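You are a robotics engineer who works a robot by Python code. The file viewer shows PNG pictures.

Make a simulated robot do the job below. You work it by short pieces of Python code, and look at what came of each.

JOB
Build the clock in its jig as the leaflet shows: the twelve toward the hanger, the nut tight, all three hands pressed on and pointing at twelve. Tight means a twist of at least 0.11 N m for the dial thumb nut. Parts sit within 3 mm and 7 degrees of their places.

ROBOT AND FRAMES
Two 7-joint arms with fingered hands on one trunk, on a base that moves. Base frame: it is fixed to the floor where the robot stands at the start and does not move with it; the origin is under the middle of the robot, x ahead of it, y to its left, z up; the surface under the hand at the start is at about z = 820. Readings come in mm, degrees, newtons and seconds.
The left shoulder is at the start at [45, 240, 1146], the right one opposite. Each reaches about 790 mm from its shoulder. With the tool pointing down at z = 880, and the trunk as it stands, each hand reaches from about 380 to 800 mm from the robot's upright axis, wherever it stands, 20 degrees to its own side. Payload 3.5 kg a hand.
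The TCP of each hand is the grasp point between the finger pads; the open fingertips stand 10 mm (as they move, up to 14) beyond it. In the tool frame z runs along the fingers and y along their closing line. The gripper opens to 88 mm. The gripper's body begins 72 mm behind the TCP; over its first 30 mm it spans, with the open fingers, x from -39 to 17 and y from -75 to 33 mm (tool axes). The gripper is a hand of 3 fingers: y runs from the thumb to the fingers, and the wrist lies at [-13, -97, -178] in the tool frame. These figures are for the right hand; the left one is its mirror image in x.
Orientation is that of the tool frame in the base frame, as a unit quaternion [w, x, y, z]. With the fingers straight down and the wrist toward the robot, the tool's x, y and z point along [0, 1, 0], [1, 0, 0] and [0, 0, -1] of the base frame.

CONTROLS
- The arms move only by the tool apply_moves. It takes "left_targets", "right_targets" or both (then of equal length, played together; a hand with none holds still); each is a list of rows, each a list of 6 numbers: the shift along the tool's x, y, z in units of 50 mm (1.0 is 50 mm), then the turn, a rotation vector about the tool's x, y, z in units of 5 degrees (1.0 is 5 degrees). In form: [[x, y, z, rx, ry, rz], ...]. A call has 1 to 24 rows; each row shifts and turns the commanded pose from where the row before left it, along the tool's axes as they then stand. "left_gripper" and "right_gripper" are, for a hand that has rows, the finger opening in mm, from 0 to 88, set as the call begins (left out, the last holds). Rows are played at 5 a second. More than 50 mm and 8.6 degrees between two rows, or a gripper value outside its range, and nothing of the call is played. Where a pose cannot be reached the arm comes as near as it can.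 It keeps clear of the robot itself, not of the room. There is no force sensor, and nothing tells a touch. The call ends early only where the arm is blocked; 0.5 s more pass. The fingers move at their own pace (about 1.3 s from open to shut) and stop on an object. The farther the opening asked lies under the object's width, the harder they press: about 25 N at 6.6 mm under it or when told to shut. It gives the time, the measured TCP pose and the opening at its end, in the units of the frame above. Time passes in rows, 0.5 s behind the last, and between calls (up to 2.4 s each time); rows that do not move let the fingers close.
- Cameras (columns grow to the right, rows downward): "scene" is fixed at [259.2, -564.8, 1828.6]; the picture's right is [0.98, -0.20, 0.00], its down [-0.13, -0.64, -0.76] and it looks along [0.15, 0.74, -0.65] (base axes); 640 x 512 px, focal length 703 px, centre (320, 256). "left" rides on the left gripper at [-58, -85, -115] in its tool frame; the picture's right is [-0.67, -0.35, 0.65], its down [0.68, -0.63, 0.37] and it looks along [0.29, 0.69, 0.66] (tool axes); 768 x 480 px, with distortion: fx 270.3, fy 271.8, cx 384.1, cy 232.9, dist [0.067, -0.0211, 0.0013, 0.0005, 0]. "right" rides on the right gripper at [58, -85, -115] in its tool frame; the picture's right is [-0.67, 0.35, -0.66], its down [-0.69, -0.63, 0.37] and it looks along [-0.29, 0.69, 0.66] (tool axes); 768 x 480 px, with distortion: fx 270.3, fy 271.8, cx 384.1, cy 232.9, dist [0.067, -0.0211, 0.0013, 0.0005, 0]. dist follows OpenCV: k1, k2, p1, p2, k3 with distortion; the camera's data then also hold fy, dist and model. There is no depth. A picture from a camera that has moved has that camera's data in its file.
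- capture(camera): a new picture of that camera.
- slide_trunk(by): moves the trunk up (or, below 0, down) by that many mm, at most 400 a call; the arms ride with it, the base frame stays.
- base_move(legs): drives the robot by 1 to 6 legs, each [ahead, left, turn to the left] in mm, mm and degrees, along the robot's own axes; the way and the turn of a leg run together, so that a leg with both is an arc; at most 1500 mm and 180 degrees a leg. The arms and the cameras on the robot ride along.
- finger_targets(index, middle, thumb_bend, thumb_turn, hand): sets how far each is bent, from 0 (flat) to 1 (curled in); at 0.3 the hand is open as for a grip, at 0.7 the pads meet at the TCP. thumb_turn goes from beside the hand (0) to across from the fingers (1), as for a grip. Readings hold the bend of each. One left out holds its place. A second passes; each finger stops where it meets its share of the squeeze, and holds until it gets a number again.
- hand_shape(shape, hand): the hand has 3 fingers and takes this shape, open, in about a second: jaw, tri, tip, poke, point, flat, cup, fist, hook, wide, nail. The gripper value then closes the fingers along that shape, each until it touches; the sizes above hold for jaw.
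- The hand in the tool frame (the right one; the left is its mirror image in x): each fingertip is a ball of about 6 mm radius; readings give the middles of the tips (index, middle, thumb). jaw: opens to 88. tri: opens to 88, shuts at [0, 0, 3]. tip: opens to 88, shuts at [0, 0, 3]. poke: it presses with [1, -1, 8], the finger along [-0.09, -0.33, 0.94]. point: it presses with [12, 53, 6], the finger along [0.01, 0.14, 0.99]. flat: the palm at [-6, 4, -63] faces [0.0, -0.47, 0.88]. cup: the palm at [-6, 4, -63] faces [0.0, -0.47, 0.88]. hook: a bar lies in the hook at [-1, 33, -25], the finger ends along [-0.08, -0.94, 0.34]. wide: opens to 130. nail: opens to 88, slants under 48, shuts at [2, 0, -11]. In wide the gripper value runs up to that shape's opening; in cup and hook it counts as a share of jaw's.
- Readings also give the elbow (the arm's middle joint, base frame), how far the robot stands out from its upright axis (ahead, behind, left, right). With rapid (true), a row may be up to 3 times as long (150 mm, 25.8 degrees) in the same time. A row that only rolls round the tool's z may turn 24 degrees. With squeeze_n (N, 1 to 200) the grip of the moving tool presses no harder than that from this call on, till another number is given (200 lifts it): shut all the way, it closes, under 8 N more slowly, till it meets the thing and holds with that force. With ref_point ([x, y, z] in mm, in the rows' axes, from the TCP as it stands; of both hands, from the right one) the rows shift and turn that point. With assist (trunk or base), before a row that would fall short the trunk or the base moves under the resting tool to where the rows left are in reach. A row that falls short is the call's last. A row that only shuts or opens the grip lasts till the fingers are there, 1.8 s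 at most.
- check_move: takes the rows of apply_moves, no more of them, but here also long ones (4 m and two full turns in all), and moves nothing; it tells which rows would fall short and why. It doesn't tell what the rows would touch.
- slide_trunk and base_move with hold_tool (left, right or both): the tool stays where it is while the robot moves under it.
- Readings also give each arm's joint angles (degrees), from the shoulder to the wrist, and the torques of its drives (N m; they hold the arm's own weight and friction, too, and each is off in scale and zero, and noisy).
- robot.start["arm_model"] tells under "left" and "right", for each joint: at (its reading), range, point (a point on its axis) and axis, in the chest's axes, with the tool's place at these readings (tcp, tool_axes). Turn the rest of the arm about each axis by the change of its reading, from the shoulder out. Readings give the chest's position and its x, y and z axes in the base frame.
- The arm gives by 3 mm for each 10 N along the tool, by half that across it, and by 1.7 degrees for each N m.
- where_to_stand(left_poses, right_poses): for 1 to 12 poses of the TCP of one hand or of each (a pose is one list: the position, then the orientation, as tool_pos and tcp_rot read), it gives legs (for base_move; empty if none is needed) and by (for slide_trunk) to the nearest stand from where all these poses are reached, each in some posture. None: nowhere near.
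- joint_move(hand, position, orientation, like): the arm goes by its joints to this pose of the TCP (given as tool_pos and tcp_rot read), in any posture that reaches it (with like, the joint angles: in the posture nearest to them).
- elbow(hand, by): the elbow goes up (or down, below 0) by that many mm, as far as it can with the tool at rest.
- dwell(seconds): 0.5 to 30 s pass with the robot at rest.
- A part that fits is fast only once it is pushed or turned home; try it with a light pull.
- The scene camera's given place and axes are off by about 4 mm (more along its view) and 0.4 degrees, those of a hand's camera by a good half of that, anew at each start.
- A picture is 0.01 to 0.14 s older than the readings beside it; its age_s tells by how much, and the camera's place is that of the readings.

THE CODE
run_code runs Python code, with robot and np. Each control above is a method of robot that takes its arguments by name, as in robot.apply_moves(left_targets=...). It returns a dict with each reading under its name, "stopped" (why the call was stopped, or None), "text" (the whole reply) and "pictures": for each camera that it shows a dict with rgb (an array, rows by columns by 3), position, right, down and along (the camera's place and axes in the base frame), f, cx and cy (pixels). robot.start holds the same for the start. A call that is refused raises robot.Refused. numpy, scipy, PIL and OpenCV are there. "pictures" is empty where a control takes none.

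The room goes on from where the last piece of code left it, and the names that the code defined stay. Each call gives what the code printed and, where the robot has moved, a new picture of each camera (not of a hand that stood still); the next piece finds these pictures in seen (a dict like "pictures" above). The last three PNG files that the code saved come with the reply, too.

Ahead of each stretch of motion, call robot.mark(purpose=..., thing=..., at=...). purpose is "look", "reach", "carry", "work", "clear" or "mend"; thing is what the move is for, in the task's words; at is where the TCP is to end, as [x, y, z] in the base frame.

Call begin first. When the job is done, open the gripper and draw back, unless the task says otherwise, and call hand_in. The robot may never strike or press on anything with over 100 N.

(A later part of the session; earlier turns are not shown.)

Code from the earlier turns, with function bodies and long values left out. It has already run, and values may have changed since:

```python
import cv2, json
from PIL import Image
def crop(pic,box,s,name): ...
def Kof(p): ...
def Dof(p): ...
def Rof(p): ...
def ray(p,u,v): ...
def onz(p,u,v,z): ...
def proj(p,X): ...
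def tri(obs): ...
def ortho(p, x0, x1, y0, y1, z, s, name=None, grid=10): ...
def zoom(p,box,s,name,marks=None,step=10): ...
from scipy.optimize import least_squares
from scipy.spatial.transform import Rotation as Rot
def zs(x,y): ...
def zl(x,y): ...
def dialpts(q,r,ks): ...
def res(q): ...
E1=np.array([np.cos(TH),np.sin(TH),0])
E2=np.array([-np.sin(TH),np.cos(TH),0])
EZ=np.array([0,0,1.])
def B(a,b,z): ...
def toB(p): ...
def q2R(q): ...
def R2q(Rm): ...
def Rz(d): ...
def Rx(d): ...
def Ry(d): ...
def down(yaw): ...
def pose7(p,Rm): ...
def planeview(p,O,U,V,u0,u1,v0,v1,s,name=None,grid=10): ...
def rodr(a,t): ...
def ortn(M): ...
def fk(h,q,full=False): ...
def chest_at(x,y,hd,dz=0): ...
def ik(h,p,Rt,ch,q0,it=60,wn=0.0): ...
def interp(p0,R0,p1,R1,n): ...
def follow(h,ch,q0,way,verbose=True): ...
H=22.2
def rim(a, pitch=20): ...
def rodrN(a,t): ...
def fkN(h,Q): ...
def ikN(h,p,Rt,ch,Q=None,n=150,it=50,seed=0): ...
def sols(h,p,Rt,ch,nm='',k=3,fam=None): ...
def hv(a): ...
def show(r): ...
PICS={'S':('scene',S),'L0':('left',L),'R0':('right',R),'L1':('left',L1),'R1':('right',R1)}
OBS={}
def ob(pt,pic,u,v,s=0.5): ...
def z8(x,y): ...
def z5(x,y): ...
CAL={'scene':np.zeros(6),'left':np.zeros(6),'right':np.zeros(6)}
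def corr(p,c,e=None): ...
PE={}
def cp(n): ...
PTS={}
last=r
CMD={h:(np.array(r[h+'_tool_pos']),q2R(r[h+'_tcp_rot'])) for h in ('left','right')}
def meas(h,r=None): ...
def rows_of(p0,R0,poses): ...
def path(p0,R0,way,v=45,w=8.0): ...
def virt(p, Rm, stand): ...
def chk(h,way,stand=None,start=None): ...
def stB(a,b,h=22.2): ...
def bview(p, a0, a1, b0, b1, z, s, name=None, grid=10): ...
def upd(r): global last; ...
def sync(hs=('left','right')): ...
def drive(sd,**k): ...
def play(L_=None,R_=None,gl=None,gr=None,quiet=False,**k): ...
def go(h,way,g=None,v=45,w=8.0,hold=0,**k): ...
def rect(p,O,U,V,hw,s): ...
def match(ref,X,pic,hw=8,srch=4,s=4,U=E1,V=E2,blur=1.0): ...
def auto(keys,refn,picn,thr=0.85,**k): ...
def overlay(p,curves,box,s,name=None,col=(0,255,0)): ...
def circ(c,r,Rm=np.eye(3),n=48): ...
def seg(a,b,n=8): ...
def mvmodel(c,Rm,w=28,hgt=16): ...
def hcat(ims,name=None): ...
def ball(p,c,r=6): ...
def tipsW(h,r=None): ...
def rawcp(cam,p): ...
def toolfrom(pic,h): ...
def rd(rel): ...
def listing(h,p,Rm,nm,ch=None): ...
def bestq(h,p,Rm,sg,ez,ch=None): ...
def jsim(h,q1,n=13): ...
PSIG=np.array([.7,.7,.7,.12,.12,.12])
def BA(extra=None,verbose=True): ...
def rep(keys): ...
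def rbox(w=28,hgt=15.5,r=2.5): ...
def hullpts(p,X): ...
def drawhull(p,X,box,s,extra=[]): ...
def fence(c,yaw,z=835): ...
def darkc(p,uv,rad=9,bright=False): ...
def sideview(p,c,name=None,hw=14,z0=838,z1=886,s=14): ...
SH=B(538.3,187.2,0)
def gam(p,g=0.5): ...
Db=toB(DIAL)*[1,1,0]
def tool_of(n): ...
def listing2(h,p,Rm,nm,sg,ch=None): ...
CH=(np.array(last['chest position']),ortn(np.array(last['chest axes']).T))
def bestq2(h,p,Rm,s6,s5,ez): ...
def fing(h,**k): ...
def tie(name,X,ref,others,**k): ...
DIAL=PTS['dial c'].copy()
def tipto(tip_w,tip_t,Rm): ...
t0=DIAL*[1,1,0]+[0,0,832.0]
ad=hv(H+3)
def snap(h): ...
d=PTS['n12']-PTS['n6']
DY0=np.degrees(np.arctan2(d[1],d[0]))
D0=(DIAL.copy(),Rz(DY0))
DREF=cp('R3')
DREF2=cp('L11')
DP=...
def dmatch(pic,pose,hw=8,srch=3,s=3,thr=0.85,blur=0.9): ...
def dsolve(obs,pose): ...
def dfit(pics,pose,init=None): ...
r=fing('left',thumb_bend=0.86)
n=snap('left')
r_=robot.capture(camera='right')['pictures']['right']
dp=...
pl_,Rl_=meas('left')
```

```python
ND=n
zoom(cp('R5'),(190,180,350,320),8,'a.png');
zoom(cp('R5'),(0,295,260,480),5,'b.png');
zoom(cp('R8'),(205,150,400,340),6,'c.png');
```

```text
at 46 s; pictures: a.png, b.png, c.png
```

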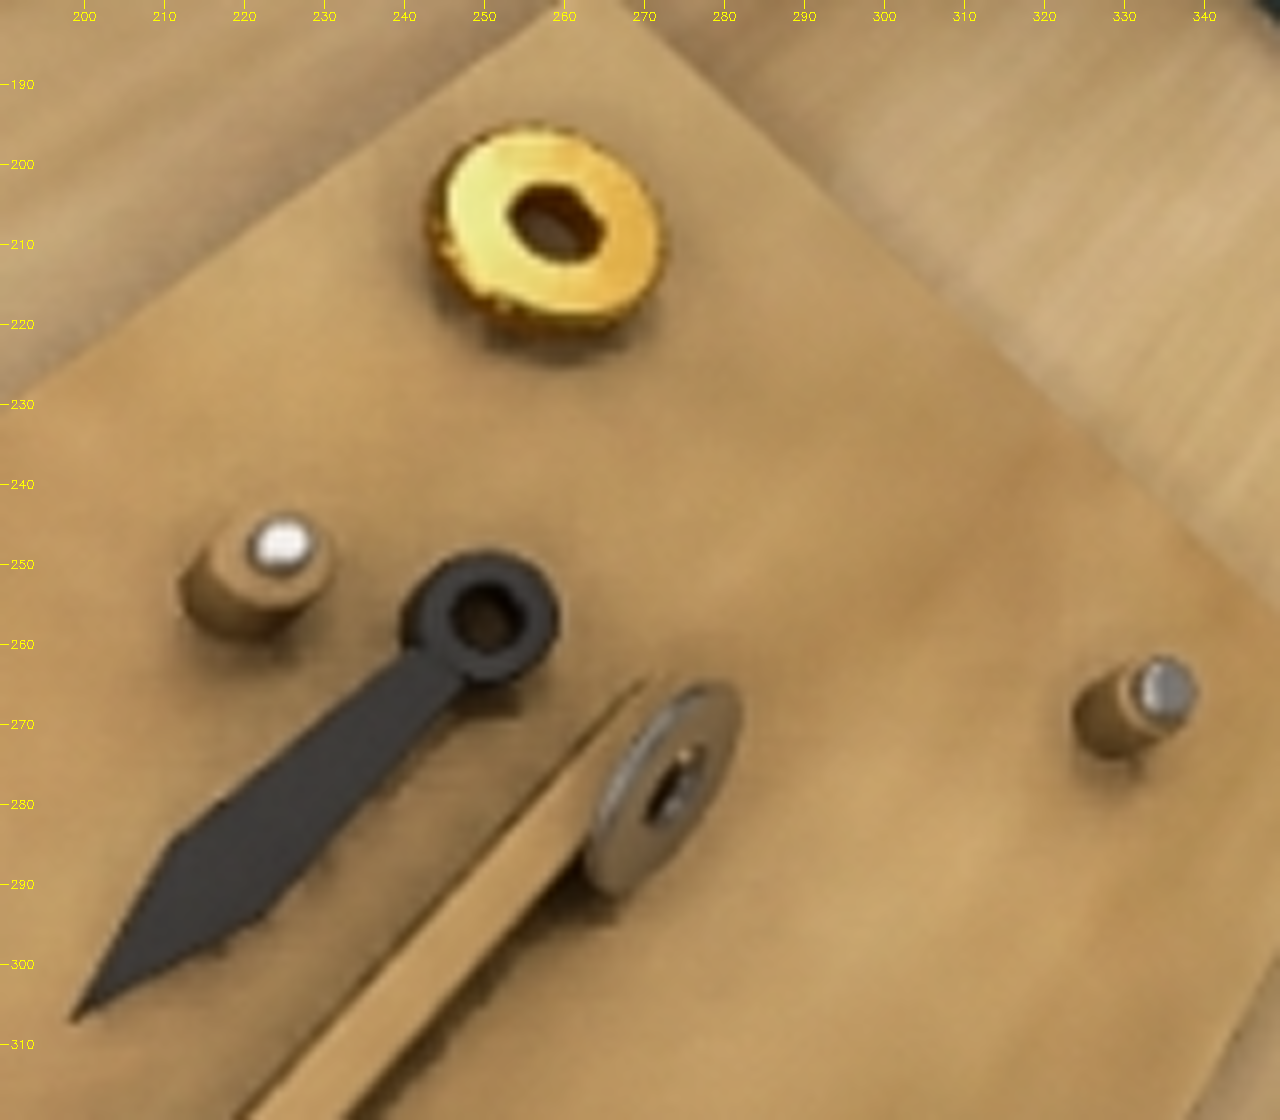

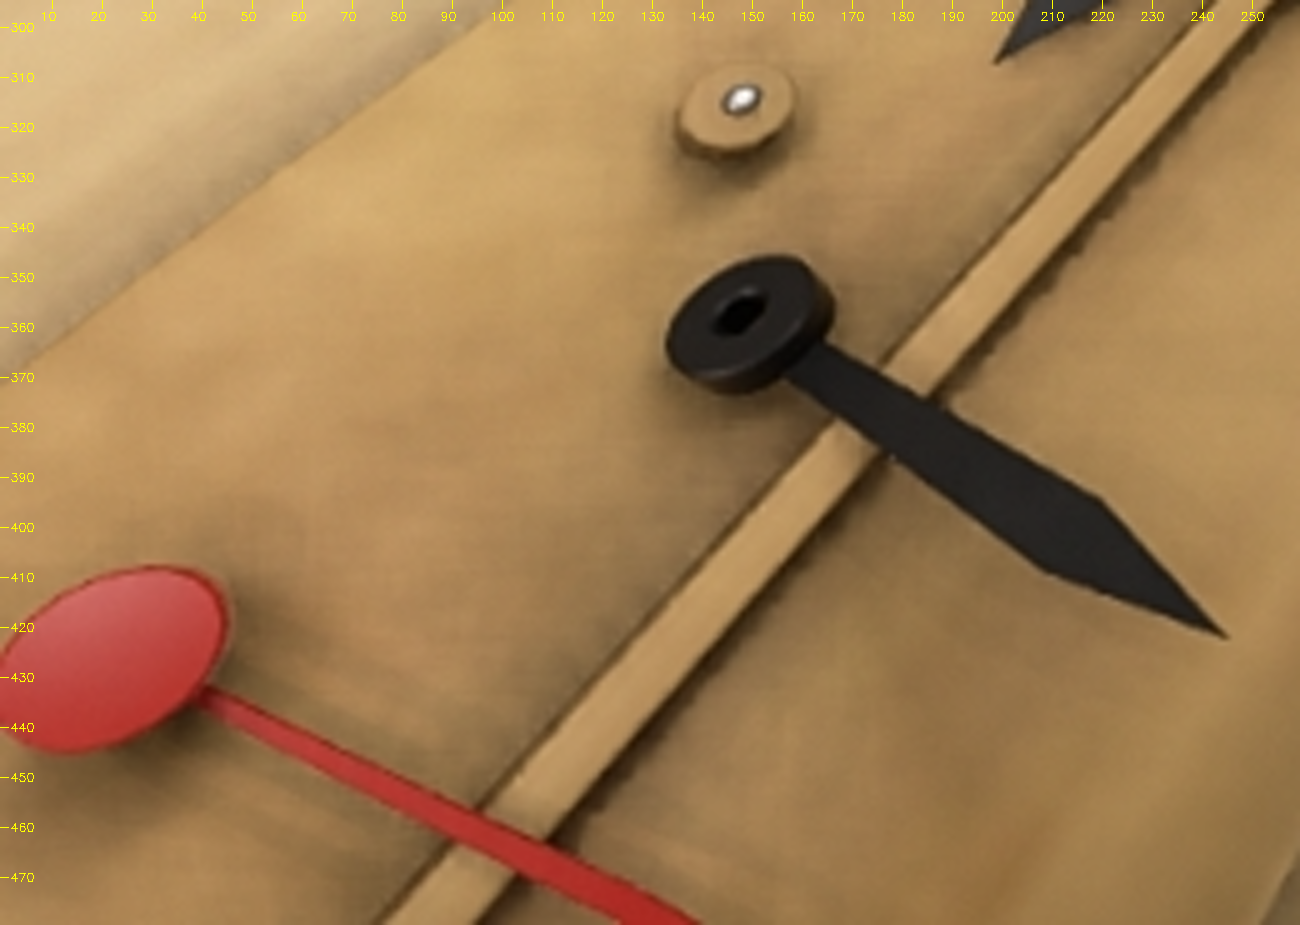

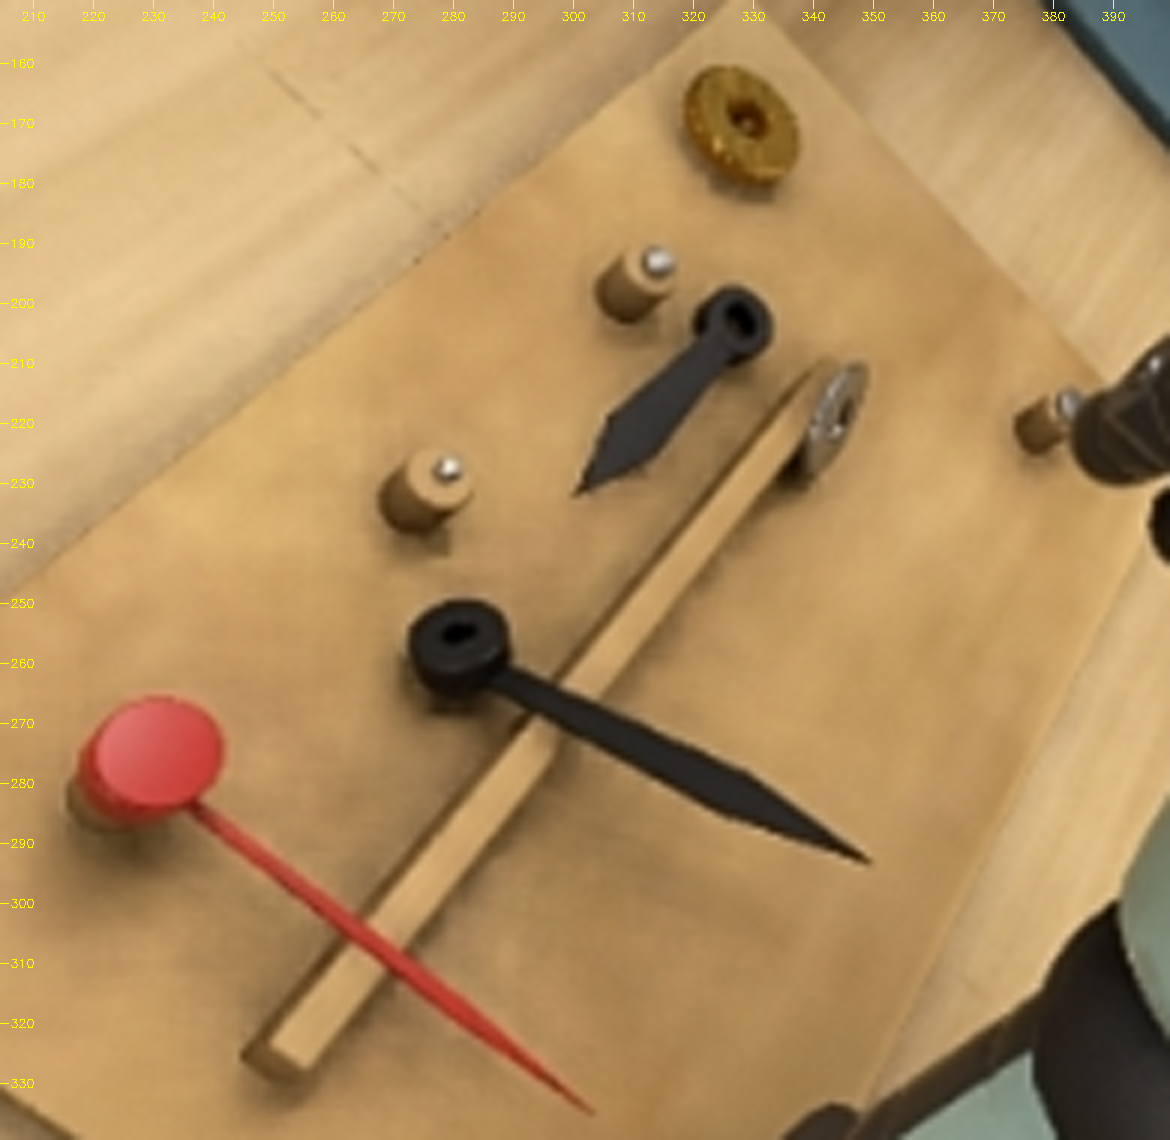

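```python
for pc,d in {'R5':{'nut':(259,207.3),'peg hr':(224.7,247.3),'hr hub':(250.4,256.5),'hr tip':(198,307.3),'peg washer':(335.1,265.6),'peg min':(148,314.2),'min hub':(147.7,357),'min tip':(245.5,422.3),
   'hr wl':(211.3,284.3),'hr wr':(222.3,294),'min wl':(220,394.3),'min wr':(208.5,408.7)},
 'R8':{'nut':(329,169.3),'peg hr':(314.2,192.9),'hr hub':(327.6,202.5),'hr tip':(299.7,232.5),'peg washer':(383,216.6),'peg min':(279.3,227.5),'min hub':(281,254.8),'min tip':(350.3,293.5),'sec top':(231.3,274.7),'sec tip':(304,335.3),
   'hr wl':(305.5,219.3),'hr wr':(313,227),'min wl':(330.5,279),'min wr':(324.3,285),'tray c1':(150.5,295.3)},
 'R0':{'hr wl':(220,252.5),'hr wr':(224,244.5),'min wl':(282.5,227.7),'min wr':(287.3,230.5)}}.items():
    for k,uv in d.items(): ob(k,pc,*uv,0.4)
OBS.pop('washer',None)
BA();rep(['nut','peg hr','peg min','peg washer','hr hub','hr tip','hr wl','hr wr','min hub','min tip','min wl','min wr','sec top','sec tip','tray c1','tray c4','sNR'])
def cylpts(c,Rm,r,h0,h1,n=60): return np.concatenate([circ(np.array(c)+Rm[:,2]*h,r,Rm,n) for h in (h0,h1)])
def polydist(poly,pts):
    poly=np.array(poly,float);a=poly;b=np.roll(poly,-1,0);d=b-a;P=np.array(pts,float)[:,None]
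    t=np.clip(((P-a)*d).sum(2)/(d*d).sum(1),0,1);q=a+t[...,None]*d;dist=np.linalg.norm(P-q,axis=2);i=dist.argmin(1)
    cr=d[i,0]*(P[:,0,1]-a[i,1])-d[i,1]*(P[:,0,0]-a[i,0]);return -np.sign(cr)*dist.min(1)
def nR(a,b): return Rz(H)@Ry(a)@Rx(b)
wo={'R5':[(278.5,264.7),(282.2,269),(280,278),(274,287),(267,291.3),(263,287),(264.3,279.5),(269,271.5),(274,266.3)],
    'R8':[(347,210),(349,213),(347,220),(343,226.5),(339.5,229.3),(338,225),(339,218.5),(343,212.3)],
    'R0':[(194,215.7),(205,217.3),(215.3,222.7),(212,224.7),(203,222.7),(195,218)]}
def wres(x):
    X=cylpts(B(*x[:3]),nR(x[3],x[4]),x[5],-x[6]/2,x[6]/2)
    return np.r_[np.concatenate([polydist(hullpts(cp(k),X),v) for k,v in wo.items()]),(x[6]-1.6)/0.6]
s=least_squares(wres,[561,-45,833,60,0,10,1.6],diff_step=1e-4);print(s.x,np.std(s.fun));WX=s.x
X=cylpts(B(*WX[:3]),nR(WX[3],WX[4]),WX[5],-WX[6]/2,WX[6]/2);print('lowest',X[:,2].min(),'top',X[:,2].max())
hcat([drawhull(cp('R5'),X,(250,255,295,300),10),drawhull(cp('R8'),X,(325,200,360,240),11),drawhull(cp('R0'),X,(185,205,225,235),11)],'a.png')
hcat([drawhull(cp('L0'),X,(590,85,625,120),11),drawhull(cp('S2'),X,(378,383,402,407),16),drawhull(cp('R4'),X,tuple(int(v) for v in np.r_[proj(cp('R4'),B(*WX[:3]))[0]-15,proj(cp('R4'),B(*WX[:3]))[0]+15]),13)],'b.png');
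for n_,uv in [('R8',(249.3,324.3)),('R8',(255.5,328))]: print([toB(onz(cp(n_),*uv,z)) for z in (834,838)])
print(toB(tri([(cp('R8'),249.3,324.3),(cp('R0'),307.5,264)])[0]),toB(tri([(cp('R5'),270.5,264),(cp('R0'),193,222)])[0]))
```

```text
rms 0.44633262139735397 {'scene': array([-0.51, -1.7 , -3.17, -0.13,  0.23, -0.19]), 'left': array([-1.59,  1.14,  1.06,  0.11, -0.04,  0.06]), 'right': array([ 0.74,  1.31,  4.79, -0.19,  0.18,  0.06])}
nut          [516.2   -6.33 833.36] {'L0': 0.5, 'R0': 0.5, 'S': 0.2, 'R5': 0.2, 'R8': 0.2}
peg hr       [522.64 -53.59 840.6 ] {'L0': 0.2, 'R0': 0.4, 'S': 0.3, 'R5': 0.1, 'R8': 0.1}
peg min      [ 522.59 -108.63  840.11] {'S': 0.4, 'L0': 0.2, 'R0': 0.2, 'R5': 0.3, 'R8': 0.4}
peg washer   [597.72  -3.68 840.21] {'S': 0.3, 'L0': 0.3, 'R0': 0.3, 'R5': 0.2, 'R8': 0.4}
hr hub       [539.18 -43.41 832.91] {'L0': 0.2, 'R0': 0.6, 'S': 0.4, 'R5': 0.5, 'R8': 0.3}
hr tip       [539.05 -89.09 826.27] {'S': 1.1, 'L0': 0.6, 'R0': 0.1, 'R5': 0.2, 'R8': 0.3}
hr wl        [534.33 -74.3  828.16] {'R5': 0.5, 'R8': 0.4, 'R0': 0.6}
hr wr        [544.3  -75.17 828.43] {'R5': 0.4, 'R8': 0.4, 'R0': 0.3}
min hub      [ 538.94 -123.77  835.37] {'S': 0.2, 'L0': 0.5, 'R0': 0.1, 'R5': 0.2, 'R8': 0.3}
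min tip      [ 595.06 -129.37  869.57] {'S': 0.5, 'L0': 0.3, 'R0': 0.0, 'R5': 0.1, 'R8': 0.5}
min wl       [ 578.37 -124.21  858.45] {'R5': 0.4, 'R8': 0.5, 'R0': 0.2}
min wr       [ 577.94 -131.16  857.28] {'R5': 0.2, 'R8': 0.6, 'R0': 0.3}
sec top      [ 522.23 -163.21  844.88] {'S': 0.2, 'L0': 0.2, 'R0': 0.2, 'R8': 0.1}
sec tip      [ 591.23 -163.89  839.17] {'S': 0.8, 'L0': 0.3, 'R0': 0.7, 'R8': 0.4}
tray c1      [ 498.05 -193.3   823.95] {'S': 0.2, 'R0': 0.1, 'R8': 0.0}
tray c4      [498.23  25.66 823.43] {'L0': 0.0, 'R0': 0.0}
sNR          [470.78 119.66 828.8 ] {'L0': 0.2, 'R1': 0.3, 'S': 0.5, 'L8': 0.2, 'R5': 0.4, 'R3': 0.2, 'L10': 0.4}
[562.53 -46.72 834.81  55.57   0.22  10.6    1.67] 0.37525175131497884
lowest 825.5881198440657 top 844.0123064472402
[array([ 554.63, -178.02,  834.  ]), array([ 553.96, -179.18,  838.  ])]
[array([ 559.66, -177.63,  834.  ]), array([ 558.89, -178.8 ,  838.  ])]
[ 554.61 -178.14  834.52] [554.63 -38.71 834.69]
at 46 s; pictures: a.png, b.png
```

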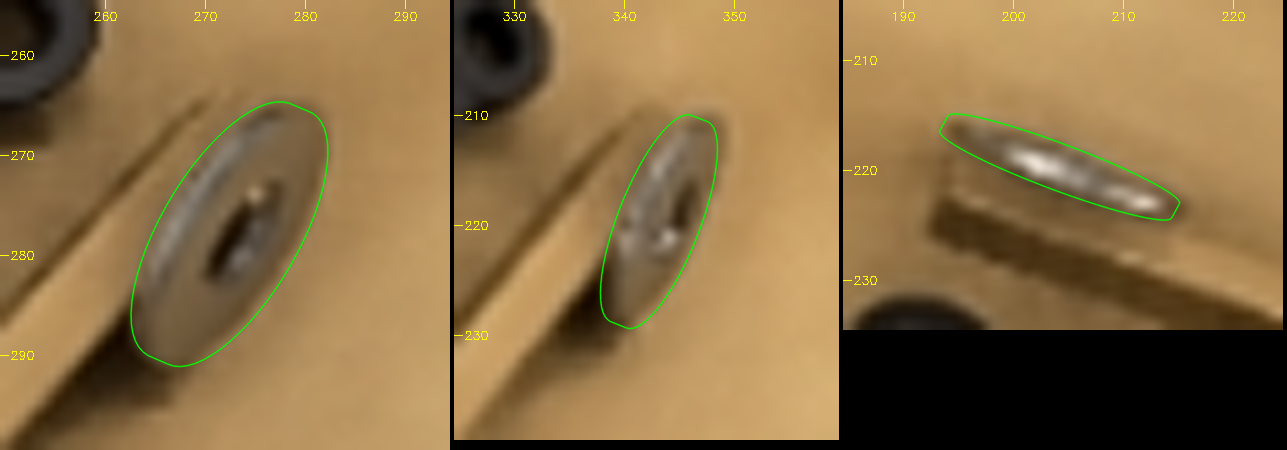

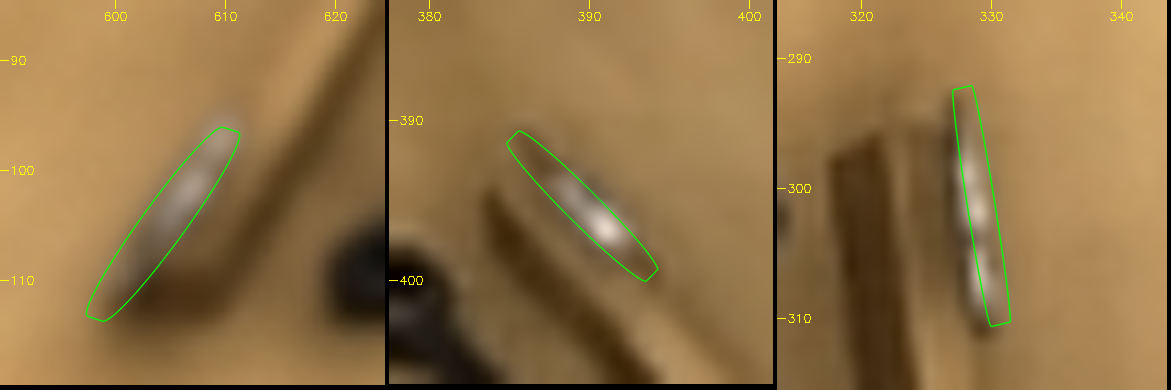

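```python
LO=B(688,298,821);LU=-E2;LV=(B(688,0,821)-B(827,0,1095));LV/=np.linalg.norm(LV)
def leaf(n,u0,u1,v0,v1,s): return planeview(cp(n),LO,LU,LV,u0,u1,v0,v1,s,None,grid=0)
ims=[leaf(n,0,170,-145,0,4) for n in ('R2','L9','R1','R3')]
Image.fromarray(np.vstack([hcat(ims[:2]),hcat(ims[2:])])).save('a.png')
def around(n,X,hw,s,g=0.6):
    uv=proj(cp(n),X)[0];b=[int(uv[0]-hw),int(uv[1]-hw),int(uv[0]+hw),int(uv[1]+hw)];b=[max(0,b[0]),max(0,b[1]),min(768,b[2]),min(480,b[3])]
    return zoom(gam(cp(n),g),b,s,None)
hb=PTS['hr hub']*.7+PTS['hr tip']*.3
Image.fromarray(np.vstack([hcat([around(n,hb,30,10) for n in ('R0','R4')])[:, :1200],hcat([around(n,hb,30,10) for n in ('R5','R8')])[:, :1200]])).save('b.png')
```

```text
at 46 s; pictures: a.png, b.png
```

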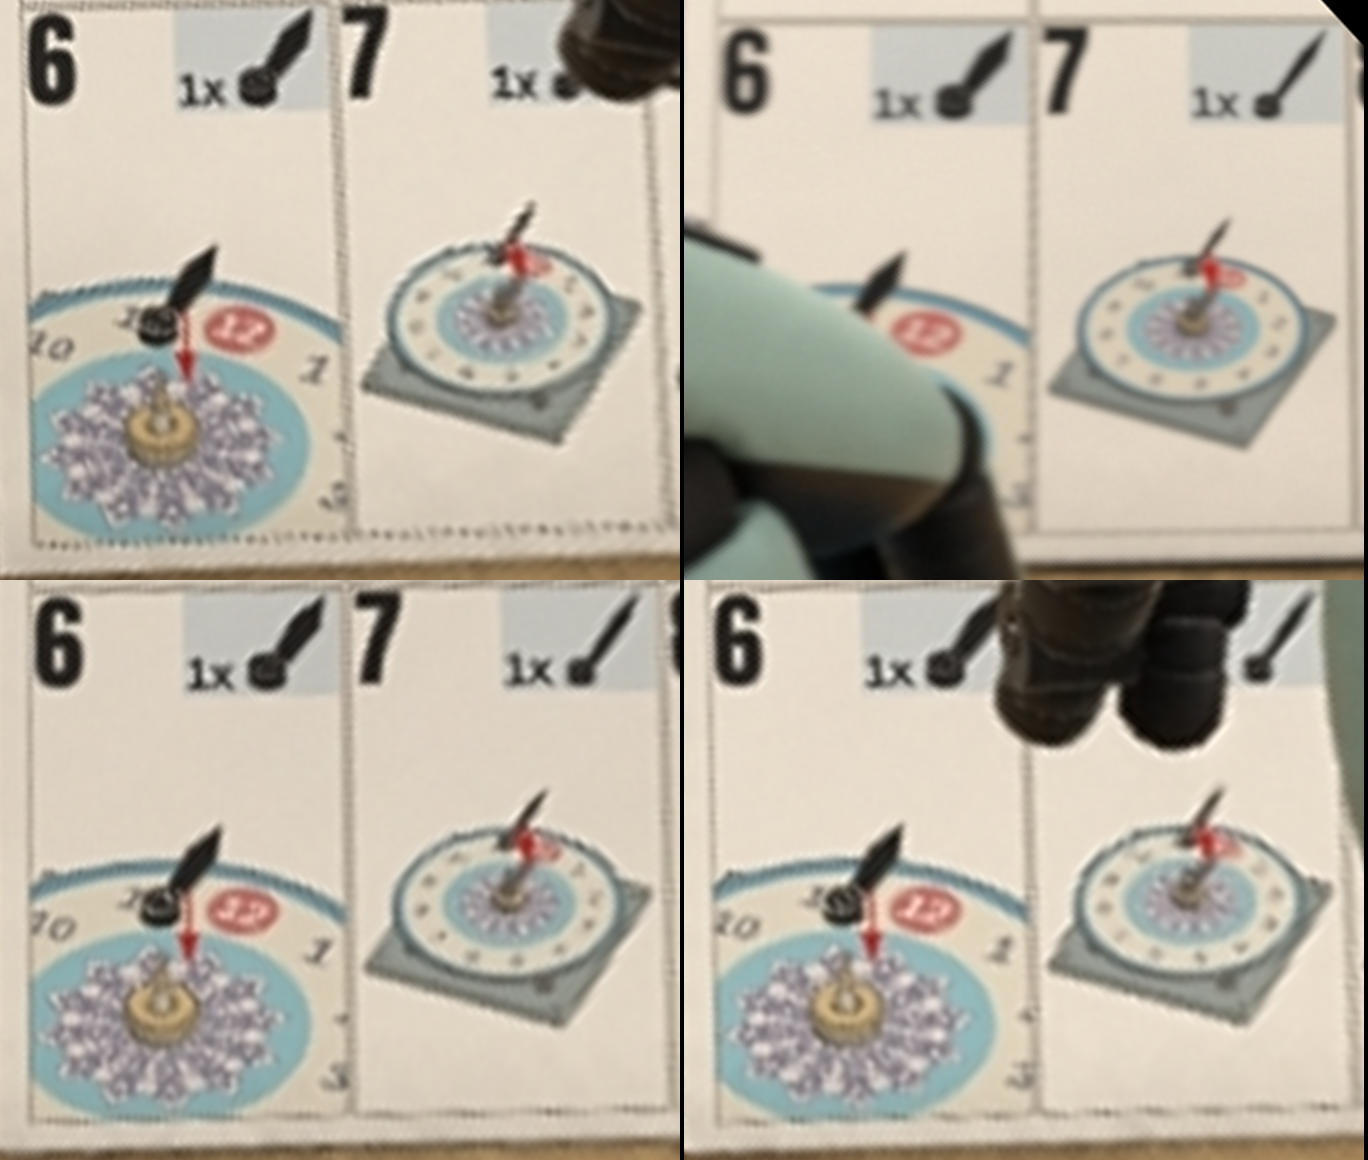

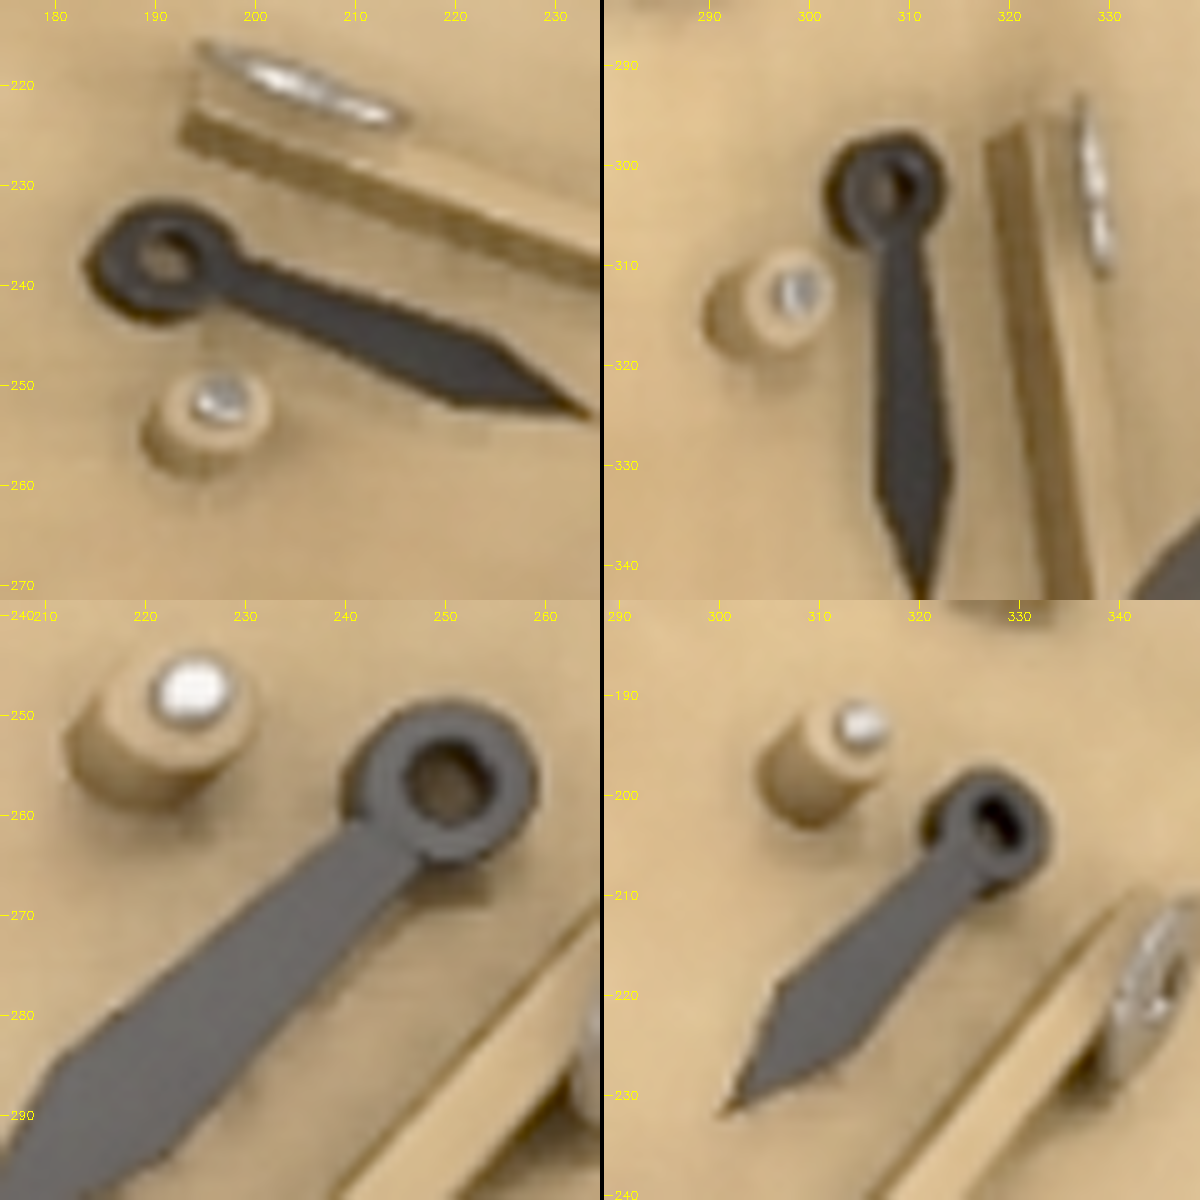

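```python
pic=robot.capture(camera='left')['pictures']['left']
dp=dfit([rawcp('left',pic)],dp)
pl_,Rl_=meas('left');GD=(Rl_.T@(dp[0]-pl_),Rl_.T@dp[1])
def tool_for(G,c,Rm): Rt=Rm@G[1].T;return np.array(c)-Rt@G[0],Rt
sync(['left'])
y0=np.degrees(np.arctan2(dp[1][1,0],dp[1][0,0]));c0=toB(dp[0])
keys=[(dp[0]+[0,0,8],dp[1]),(B(c0[0]-3,c0[1]-5,885),Rz(y0-3)),(B(600,420,905),Rz(y0-35)),(B(550,280,905),Rz(y0-80)),(B(538.3,187.2,897),Rz(23))]
dps=path(dp[0],dp[1],[(keys[0][0],keys[0][1],5),(keys[1][0],keys[1][1],10)]+keys[2:],v=25,w=5)
pl=[tool_for(GD,*x) for x in dps];print(len(pl))
pr=path(*CMD['right'],[(B(552,-40,895),rd(90))],v=15)
pr+=[pr[-1]]*(len(pl)-len(pr))
print(robot.check_move(left_targets=rows_of(*CMD['left'],pl[:24]),right_targets=rows_of(*CMD['right'],pr[:24]))['text'])
print(robot.check_move(left_targets=rows_of(*CMD['left'],pl[1::2]+[pl[-1],tool_for(GD,B(538.3,187.2,848),Rz(23))]))['text'])
q=np.array(last['left_joint angles'])[None]
for p,Rm in pl[::2]+[pl[-1]]:
    q,e,pts=ikN('left',p,Rm,CH,Q=q);print(np.round(q[0]),e.round(1),np.round(toB(p)),np.round(toB(pts[0,5])))
```

```text
dial B [642.66 502.62 854.97] twelve rel 121.50 normal B (deg) [ 1.97 15.92] n [27] rms 0.06
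31
left hand would fall short: row 6 (row 6: joint 5 at its end (1 is at the shoulder); short by 4.0 mm and 4.0 degrees; another posture of the arm reaches the last pose; with assist the robot looks for a place from which the rows are in reach)
left fingertips at the last pose, as now bent (base frame): [[383.0, 503.0, 895.0], [370.0, 497.0, 894.0], [376.0, 509.0, 908.0]]
right fingertips at the last pose, as now bent (base frame): [[502.0, 216.0, 894.0], [515.0, 222.0, 893.0], [544.0, 126.0, 895.0]]
left hand would fall short: row 3, 4, 5 (row 3: joint 5 at its end (1 is at the shoulder); short by 7.0 mm and 6.0 degrees; another posture of the arm reaches the last pose; with assist the robot looks for a place from which the rows are in reach)
left fingertips at the last pose, as now bent (base frame): [[436.0, 438.0, 840.0], [421.0, 439.0, 839.0], [433.0, 446.0, 852.0]]
[  26.   78.  -33.  114. -153.   64.   36.] [0.] [582. 497. 876.] [ 438.  476. 1018.]
[  28.   78.  -35.  116. -158.   68.   36.] [0.] [581. 495. 884.] [ 436.  466. 1023.]
[  43.   84.  -55.  120. -162.   70.   44.] [15.7] [579. 492. 893.] [ 431.  445. 1024.]
[  50.   87.  -64.  123. -162.   68.   46.] [26.2] [572. 484. 900.] [ 418.  441. 1027.]
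[  44.   91.  -59.  126. -162.   59.   41.] [9.7] [561. 472. 906.] [ 402.  455. 1032.]
[  43.   95.  -59.  127. -159.   48.   37.] [0.] [551. 459. 911.] [ 392.  468. 1037.]
[  43.   98.  -60.  127. -152.   38.   29.] [0.] [543. 446. 917.] [ 388.  480. 1043.]
[  46.   98.  -64.  126. -141.   30.   17.] [0.] [538. 425. 917.] [ 390.  485. 1043.]
[  52.   98.  -69.  124. -125.   24.   -2.] [0.] [534. 402. 917.] [ 399.  487. 1043.]
[  58.   96.  -75.  122. -103.   22.  -29.] [0.] [531. 378. 917.] [ 413.  485. 1043.]
[ 61.  93. -76. 119. -85.  26. -54.] [0.] [529. 352. 917.] [ 432.  478. 1043.]
[ 61.  88. -74. 114. -75.  33. -73.] [0.] [532. 330. 916.] [ 457.  470. 1042.]
[ 63.  83. -72. 108. -70.  42. -88.] [0.] [539. 311. 915.] [ 486.  461. 1040.]
[  65.   77.  -72.  101.  -69.   51. -100.] [0.] [546. 291. 913.] [ 518.  447. 1039.]
[  68.   70.  -72.   94.  -69.   60. -110.] [0.] [553. 269. 911.] [ 550.  428. 1037.]
[  71.   63.  -73.   86.  -70.   69. -121.] [0.] [560. 246. 909.] [ 581.  403. 1035.]
[  71.   63.  -73.   86.  -70.   69. -121.] [0.] [560. 246. 909.] [ 581.  403. 1035.]
at 46 s; pictures: scene
```

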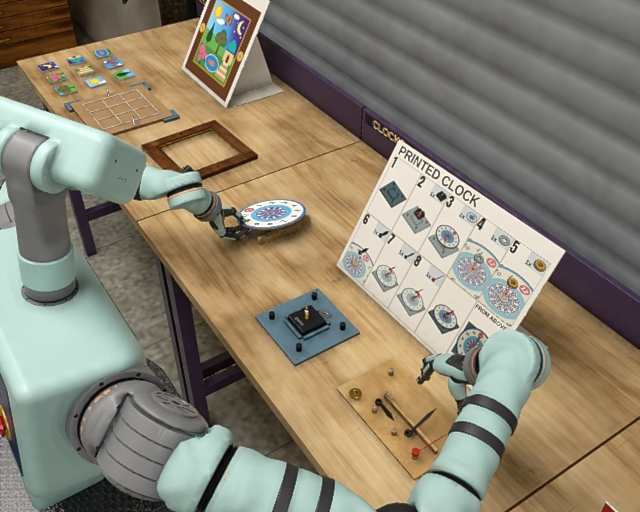

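```python
tilt=Rz(-y0)@dp[1];tv=Rot.from_matrix(tilt).as_rotvec()
def dR(dy,f): return Rz(y0+dy)@Rot.from_rotvec(tv*f).as_matrix()
keys=[(dp[0]+[0,0,10],dp[1],5),(B(c0[0]-3,c0[1]-8,885),dR(-10,1),11),(B(600,420,905),dR(-42,0.45)),(B(550,280,905),dR(-85,0)),(B(538.3,187.2,897),Rz(23))]
dps=path(dp[0],dp[1],keys,v=30,w=6.5)
pl=[tool_for(GD,*x) for x in dps];print(len(pl))
pr=path(*CMD['right'],[(B(552,-40,895),rd(90))],v=15)
pr+=[pr[-1]]*(len(pl)-len(pr))
t=robot.check_move(left_targets=rows_of(*CMD['left'],pl[:24]),right_targets=rows_of(*CMD['right'],pr[:24]))['text'];print(t)
if t.startswith('every') and len(pl)<=24:
    robot.mark(purpose='carry',thing='dial',at=list(tool_for(GD,B(538.3,187.2,847),Rz(23))[0]))
    r=play(pl,pr)
    nL=snap('left');nR_=snap('right')
```

```text
23
every row is in reach
left fingertips at the last pose, as now bent (base frame): [[436.0, 438.0, 889.0], [421.0, 439.0, 888.0], [433.0, 446.0, 902.0]]
right fingertips at the last pose, as now bent (base frame): [[502.0, 216.0, 894.0], [515.0, 222.0, 893.0], [544.0, 126.0, 895.0]]
t 51.0 chest [27.5, 129.0, 1142.3]
left [426.8 436.4 908.8] B [560.05 242.79 908.8 ] err [ 1.03 -2.7  -0.41] rot err [ 0.24 -0.08 -0.41] w 0.1 
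   q [59.5, 57.9, -52.6, 86.4, -89.2, 80.5, -117.0] el [101.4, 633.6, 1062.6] tips [[-3.6, 19.5, 3.2], [8.2, 16.4, 3.6], [-5.1, 10.1, -5.7]]
right [525.1 172.6 895.6] B [551.39 -38.6  895.6 ] err [-1.09  1.07  0.6 ] rot err [-0.29 -0.29  0.17] w 87.7 
   q [53.0, 48.5, -34.3, 95.1, 119.2, -93.9, -18.5] el [429.7, -159.2, 1020.6] tips [[5.4, 49.0, 2.7], [-9.1, 49.7, 2.7], [0.2, -49.9, 0.5]]
at 51 s; pictures: scene, right, left
```

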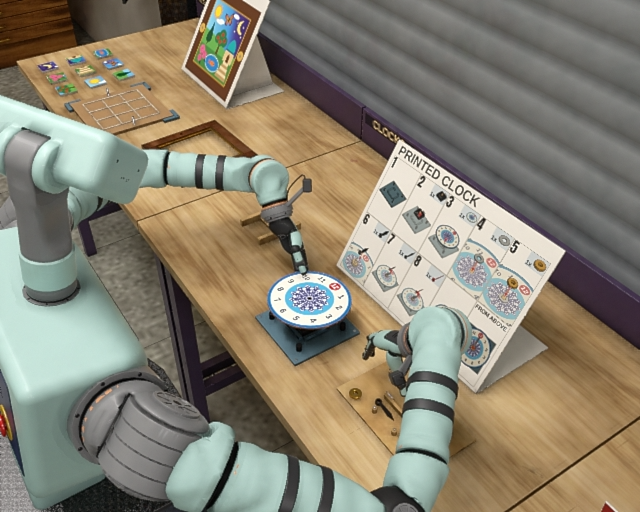

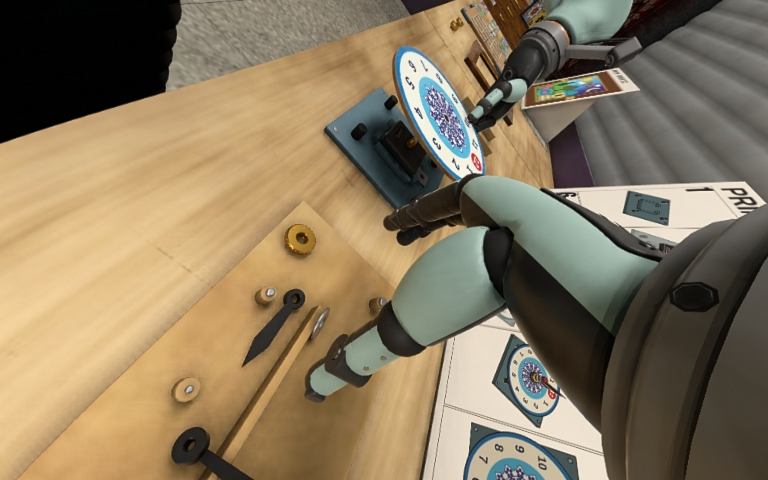

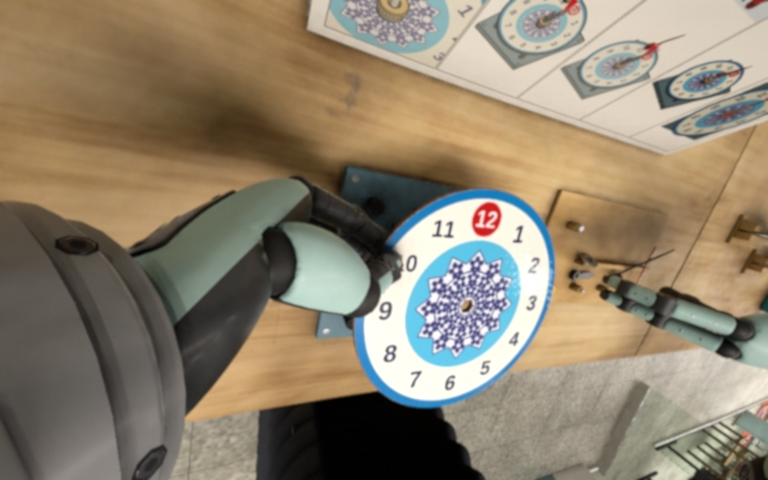

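```python
def loc(n,d,sig=0.4,verbose=True):
    cam,p=PICS[n];X=np.array([PTS[k] if isinstance(k,str) else k for k,_ in d]);uv=np.array([v for _,v in d],float)
    s=least_squares(lambda e:np.r_[e/PSIG,((proj(corr(p,CAL[cam],e),X)-uv)/sig).ravel()],np.zeros(6),loss='soft_l1',f_scale=1.5);PE[n]=s.x
    if verbose:print(n,'PE',s.x,'res',np.linalg.norm(s.fun[6:].reshape(-1,2),axis=1)*sig)
def show_marks(n,keys,hw=12,s=9):
    ims=[]
    for k in keys:
        uv=proj(cp(n),PTS[k])[0];b=[int(uv[0]-hw),int(uv[1]-hw),int(uv[0]+hw),int(uv[1]+hw)]
        if b[0]<0 or b[1]<0 or b[2]>768 or b[3]>480: continue
        im=zoom(gam(cp(n),.7),b,s,None,marks=[uv],step=5);cv2.putText(im,n+' '+k,(20,im.shape[0]-6),0,0.5,(255,0,0),1);ims.append(im)
    return hcat(ims)
def vcat(ims,name=None):
    W=max(i.shape[1] for i in ims);o=np.vstack([np.pad(i,((0,4),(0,W-i.shape[1]),(0,0))) for i in ims])
    if name:Image.fromarray(o).save(name)
    return o
vcat([show_marks(nL,['sFL','sNL','pFL','peg washer','knot2']),show_marks(nR_,['sNR','pNR','pNL','nut','peg hr','peg min'])],'a.png')
print(match(cp('R3'),PTS['knot2'],cp(nL),hw=16,srch=5,s=2),match(cp('L8'),PTS['knot1'],cp(nR_),hw=16,srch=5,s=2))
p,Rm=meas('left');dp=(p+Rm@GD[0],Rm@GD[1])
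dp=dfit([cp(nL)],dp,{12:(486.5,218),11:(443,228.5),1:(518,234),2:(534,265),3:(531.5,302),4:(513.5,339.5),5:(485,367.5),6:(450,382.5),7:(415,379),8:(390,354),0:(467,305)})
dp2=dfit([cp(nR_)],dp)
```

```text
(array([348.27,  98.35]), 0.9510878324508667, array([-1.37,  0.69])) (array([349.43, 182.77]), 0.7684192061424255, array([ 0.51, -0.34]))
dial B [540.51 180.74 900.64] twelve rel 3.27 normal B (deg) [3.1  1.14] n [27] rms 0.08
dial B [540.02 179.2  902.09] twelve rel 3.47 normal B (deg) [3.16 0.99] n [26] rms 0.08
at 51 s; pictures: a.png
```

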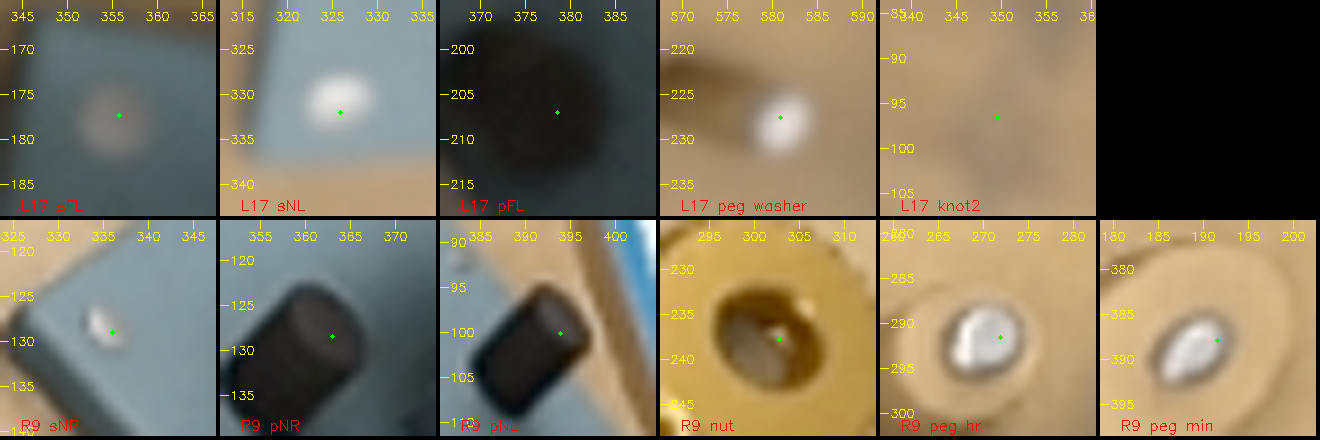

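```python
loc(nL,[('sFL',(355.2,178)),('sNL',(325.7,330.9)),('peg washer',(581,228.2)),('knot2',(348.3,98.35))])
loc(nR_,[('sNR',(335.2,128.5)),('pNR',(362.4,127.6)),('pNL',(393.8,99.3)),('nut',(301.6,237.6)),('peg hr',(271.1,291.3))])
dp=dfit([cp(nL)],dp);dp2=dfit([cp(nR_)],dp);dp=dfit([cp(nL),cp(nR_)],dp)
pic=robot.capture(camera='left')['pictures']['left'];dfit([corr(pic,CAL['left'],PE[nL])],dp)
for t in tipsW('left'): q_=dp[1].T@(t-dp[0]);print('tip in dial',q_,np.hypot(*q_[:2]),np.degrees(np.arctan2(q_[1],q_[0])))
hcat([sideview(gam(cp(nR_)),SH)],'a.png');
```

```text
L17 PE [ 0.97 -0.3  -0.74  0.02 -0.14  0.  ] res [0.1  1.22 0.55 0.99]
R9 PE [ 0.34  0.01  0.42 -0.08  0.03  0.02] res [0.22 0.21 0.34 0.36 0.21]
dial B [541.11 180.55 901.23] twelve rel 3.24 normal B (deg) [3.09 1.01] n [27] rms 0.08
dial B [540.86 179.49 901.91] twelve rel 3.39 normal B (deg) [3.13 1.01] n [26] rms 0.08
dial B [541.16 180.73 901.42] twelve rel 3.28 normal B (deg) [3.06 0.95] n [27, 26] rms 0.14
dial B [541.11 180.55 901.23] twelve rel 3.24 normal B (deg) [3.1 1. ] n [27] rms 0.09
tip in dial [31.19 57.92 -8.09] 65.786117648227 61.69830198131802
tip in dial [20.1  62.92 -9.08] 66.05225099849778 72.28566747273803
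tip in dial [32.31 64.23  3.26] 71.90101843337737 63.299754856522156
at 51 s; pictures: a.png
```

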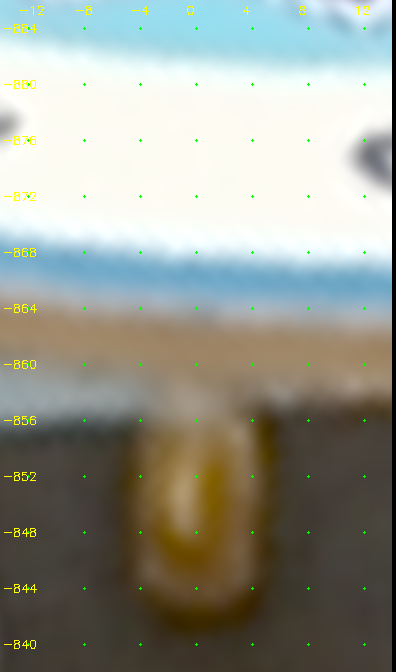

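```python
def relmove(h,cur,keys,v=25,w=6,**k):
    # move so that the held thing (now at pose cur) goes through the poses in keys
    ps=path(cur[0],cur[1],keys,v,w);p0,R0=CMD[h];G=(R0.T@(cur[0]-p0),R0.T@cur[1])
    return [tool_for(G,*x) for x in ps]
SHB=np.array([538.4,187.2])
pl=relmove('left',dp,[(B(*SHB,888),Rz(23),6),(B(*SHB,874),Rz(23),7)])
robot.mark(purpose='carry',thing='dial',at=list(pl[-1][0]-[0,0,27]))
r=play(pl)
nL=snap('left');n2=snap('right');PE[n2]=PE[nR_]
dp=dfit([cp(n2)],(B(*SHB,874),Rz(23)));dpl=dfit([cp(nL)],dp)
hcat([around(nL,dp[0],22,12,1),around(n2,dp[0],22,12,1)],'a.png');
```

```text
t 52.3 chest [27.1, 129.4, 1142.3]
left [423.8 441.7 882.3] B [559.28 248.83 882.3 ] err [ 0.71 -2.27 -1.57] rot err [-0.03 -0.2   0.03] w 0.1 
   q [57.5, 57.3, -53.4, 85.5, -90.3, 78.0, -121.2] el [98.3, 635.9, 1053.2] tips [[-3.6, 19.5, 3.2], [8.2, 16.4, 3.6], [-5.1, 10.1, -5.7]]
dial B [536.65 187.5  873.93] twelve rel 1.34 normal B (deg) [ 0.16 -0.03] n [26] rms 0.09
dial B [537.51 189.27 872.49] twelve rel 1.24 normal B (deg) [ 0.12 -0.06] n [27] rms 0.06
at 52 s; pictures: scene, left, a.png
```

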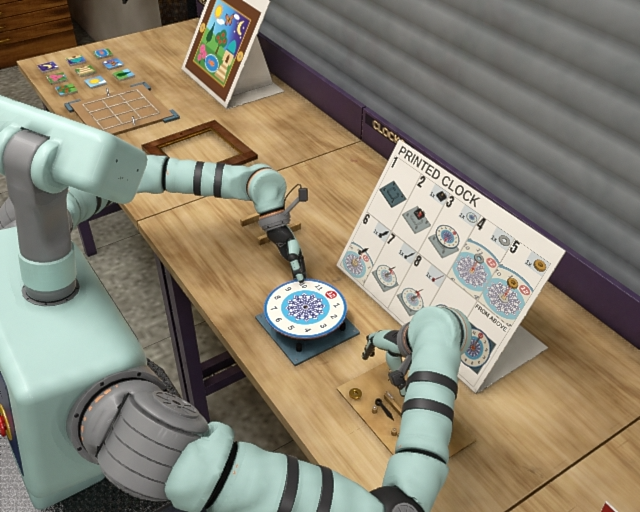

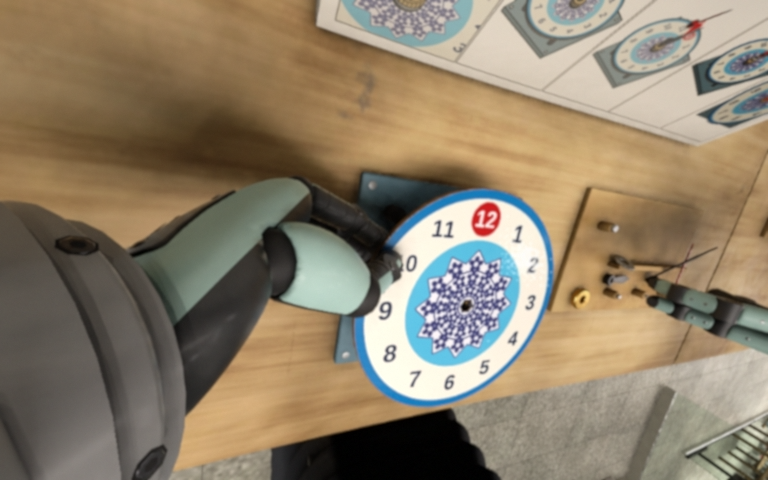

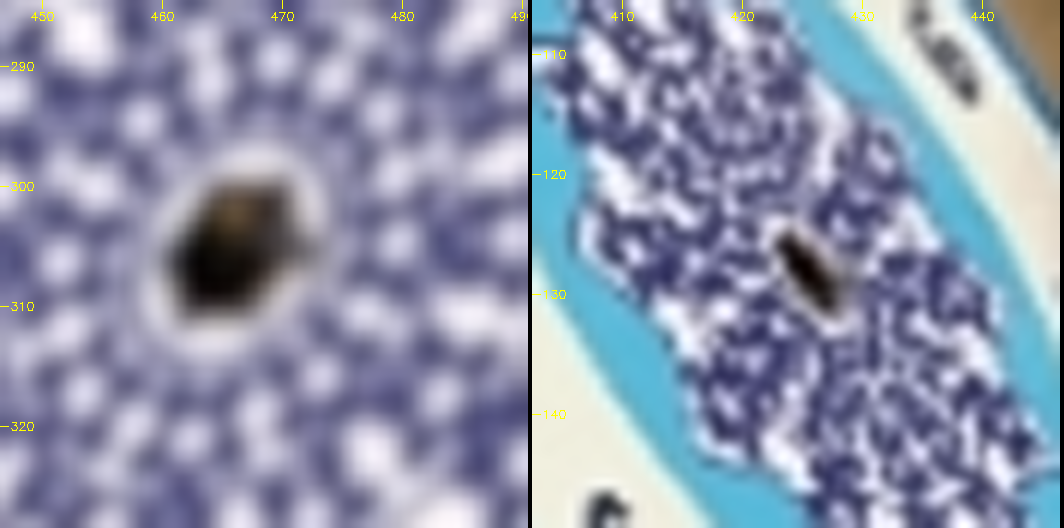

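```python
vcat([show_marks(nL,['sFL','sNL','peg washer','nut','peg hr'])],'a.png')
m2=match(cp('R3'),PTS['knot2'],cp(nL),hw=16,srch=5,s=2);print(m2)
def shaftc(c=None):
    c=SHB if c is None else c
    return [circ(B(*c,z),r_) for z,r_ in [(879.3,1),(872,2),(864.5,3),(856,4)]]+[seg(B(*c,856),B(*c,879.3))]
dp=dfit([cp(nL),cp(n2)],dp)
hcat([overlay(cp(nL),shaftc()+[circ(dp[0],4.5,dp[1])],(450,290,485,322),16),overlay(cp(n2),shaftc()+[circ(dp[0],4.5,dp[1])],(410,112,442,144),16)],'b.png');
```

```text
(array([362.04,  99.14]), 0.9480222463607788, array([-0.13,  1.74]))
dial B [537.47 189.51 872.75] twelve rel 1.29 normal B (deg) [ 0.01 -0.12] n [27, 26] rms 0.35
at 52 s; pictures: a.png, b.png
```

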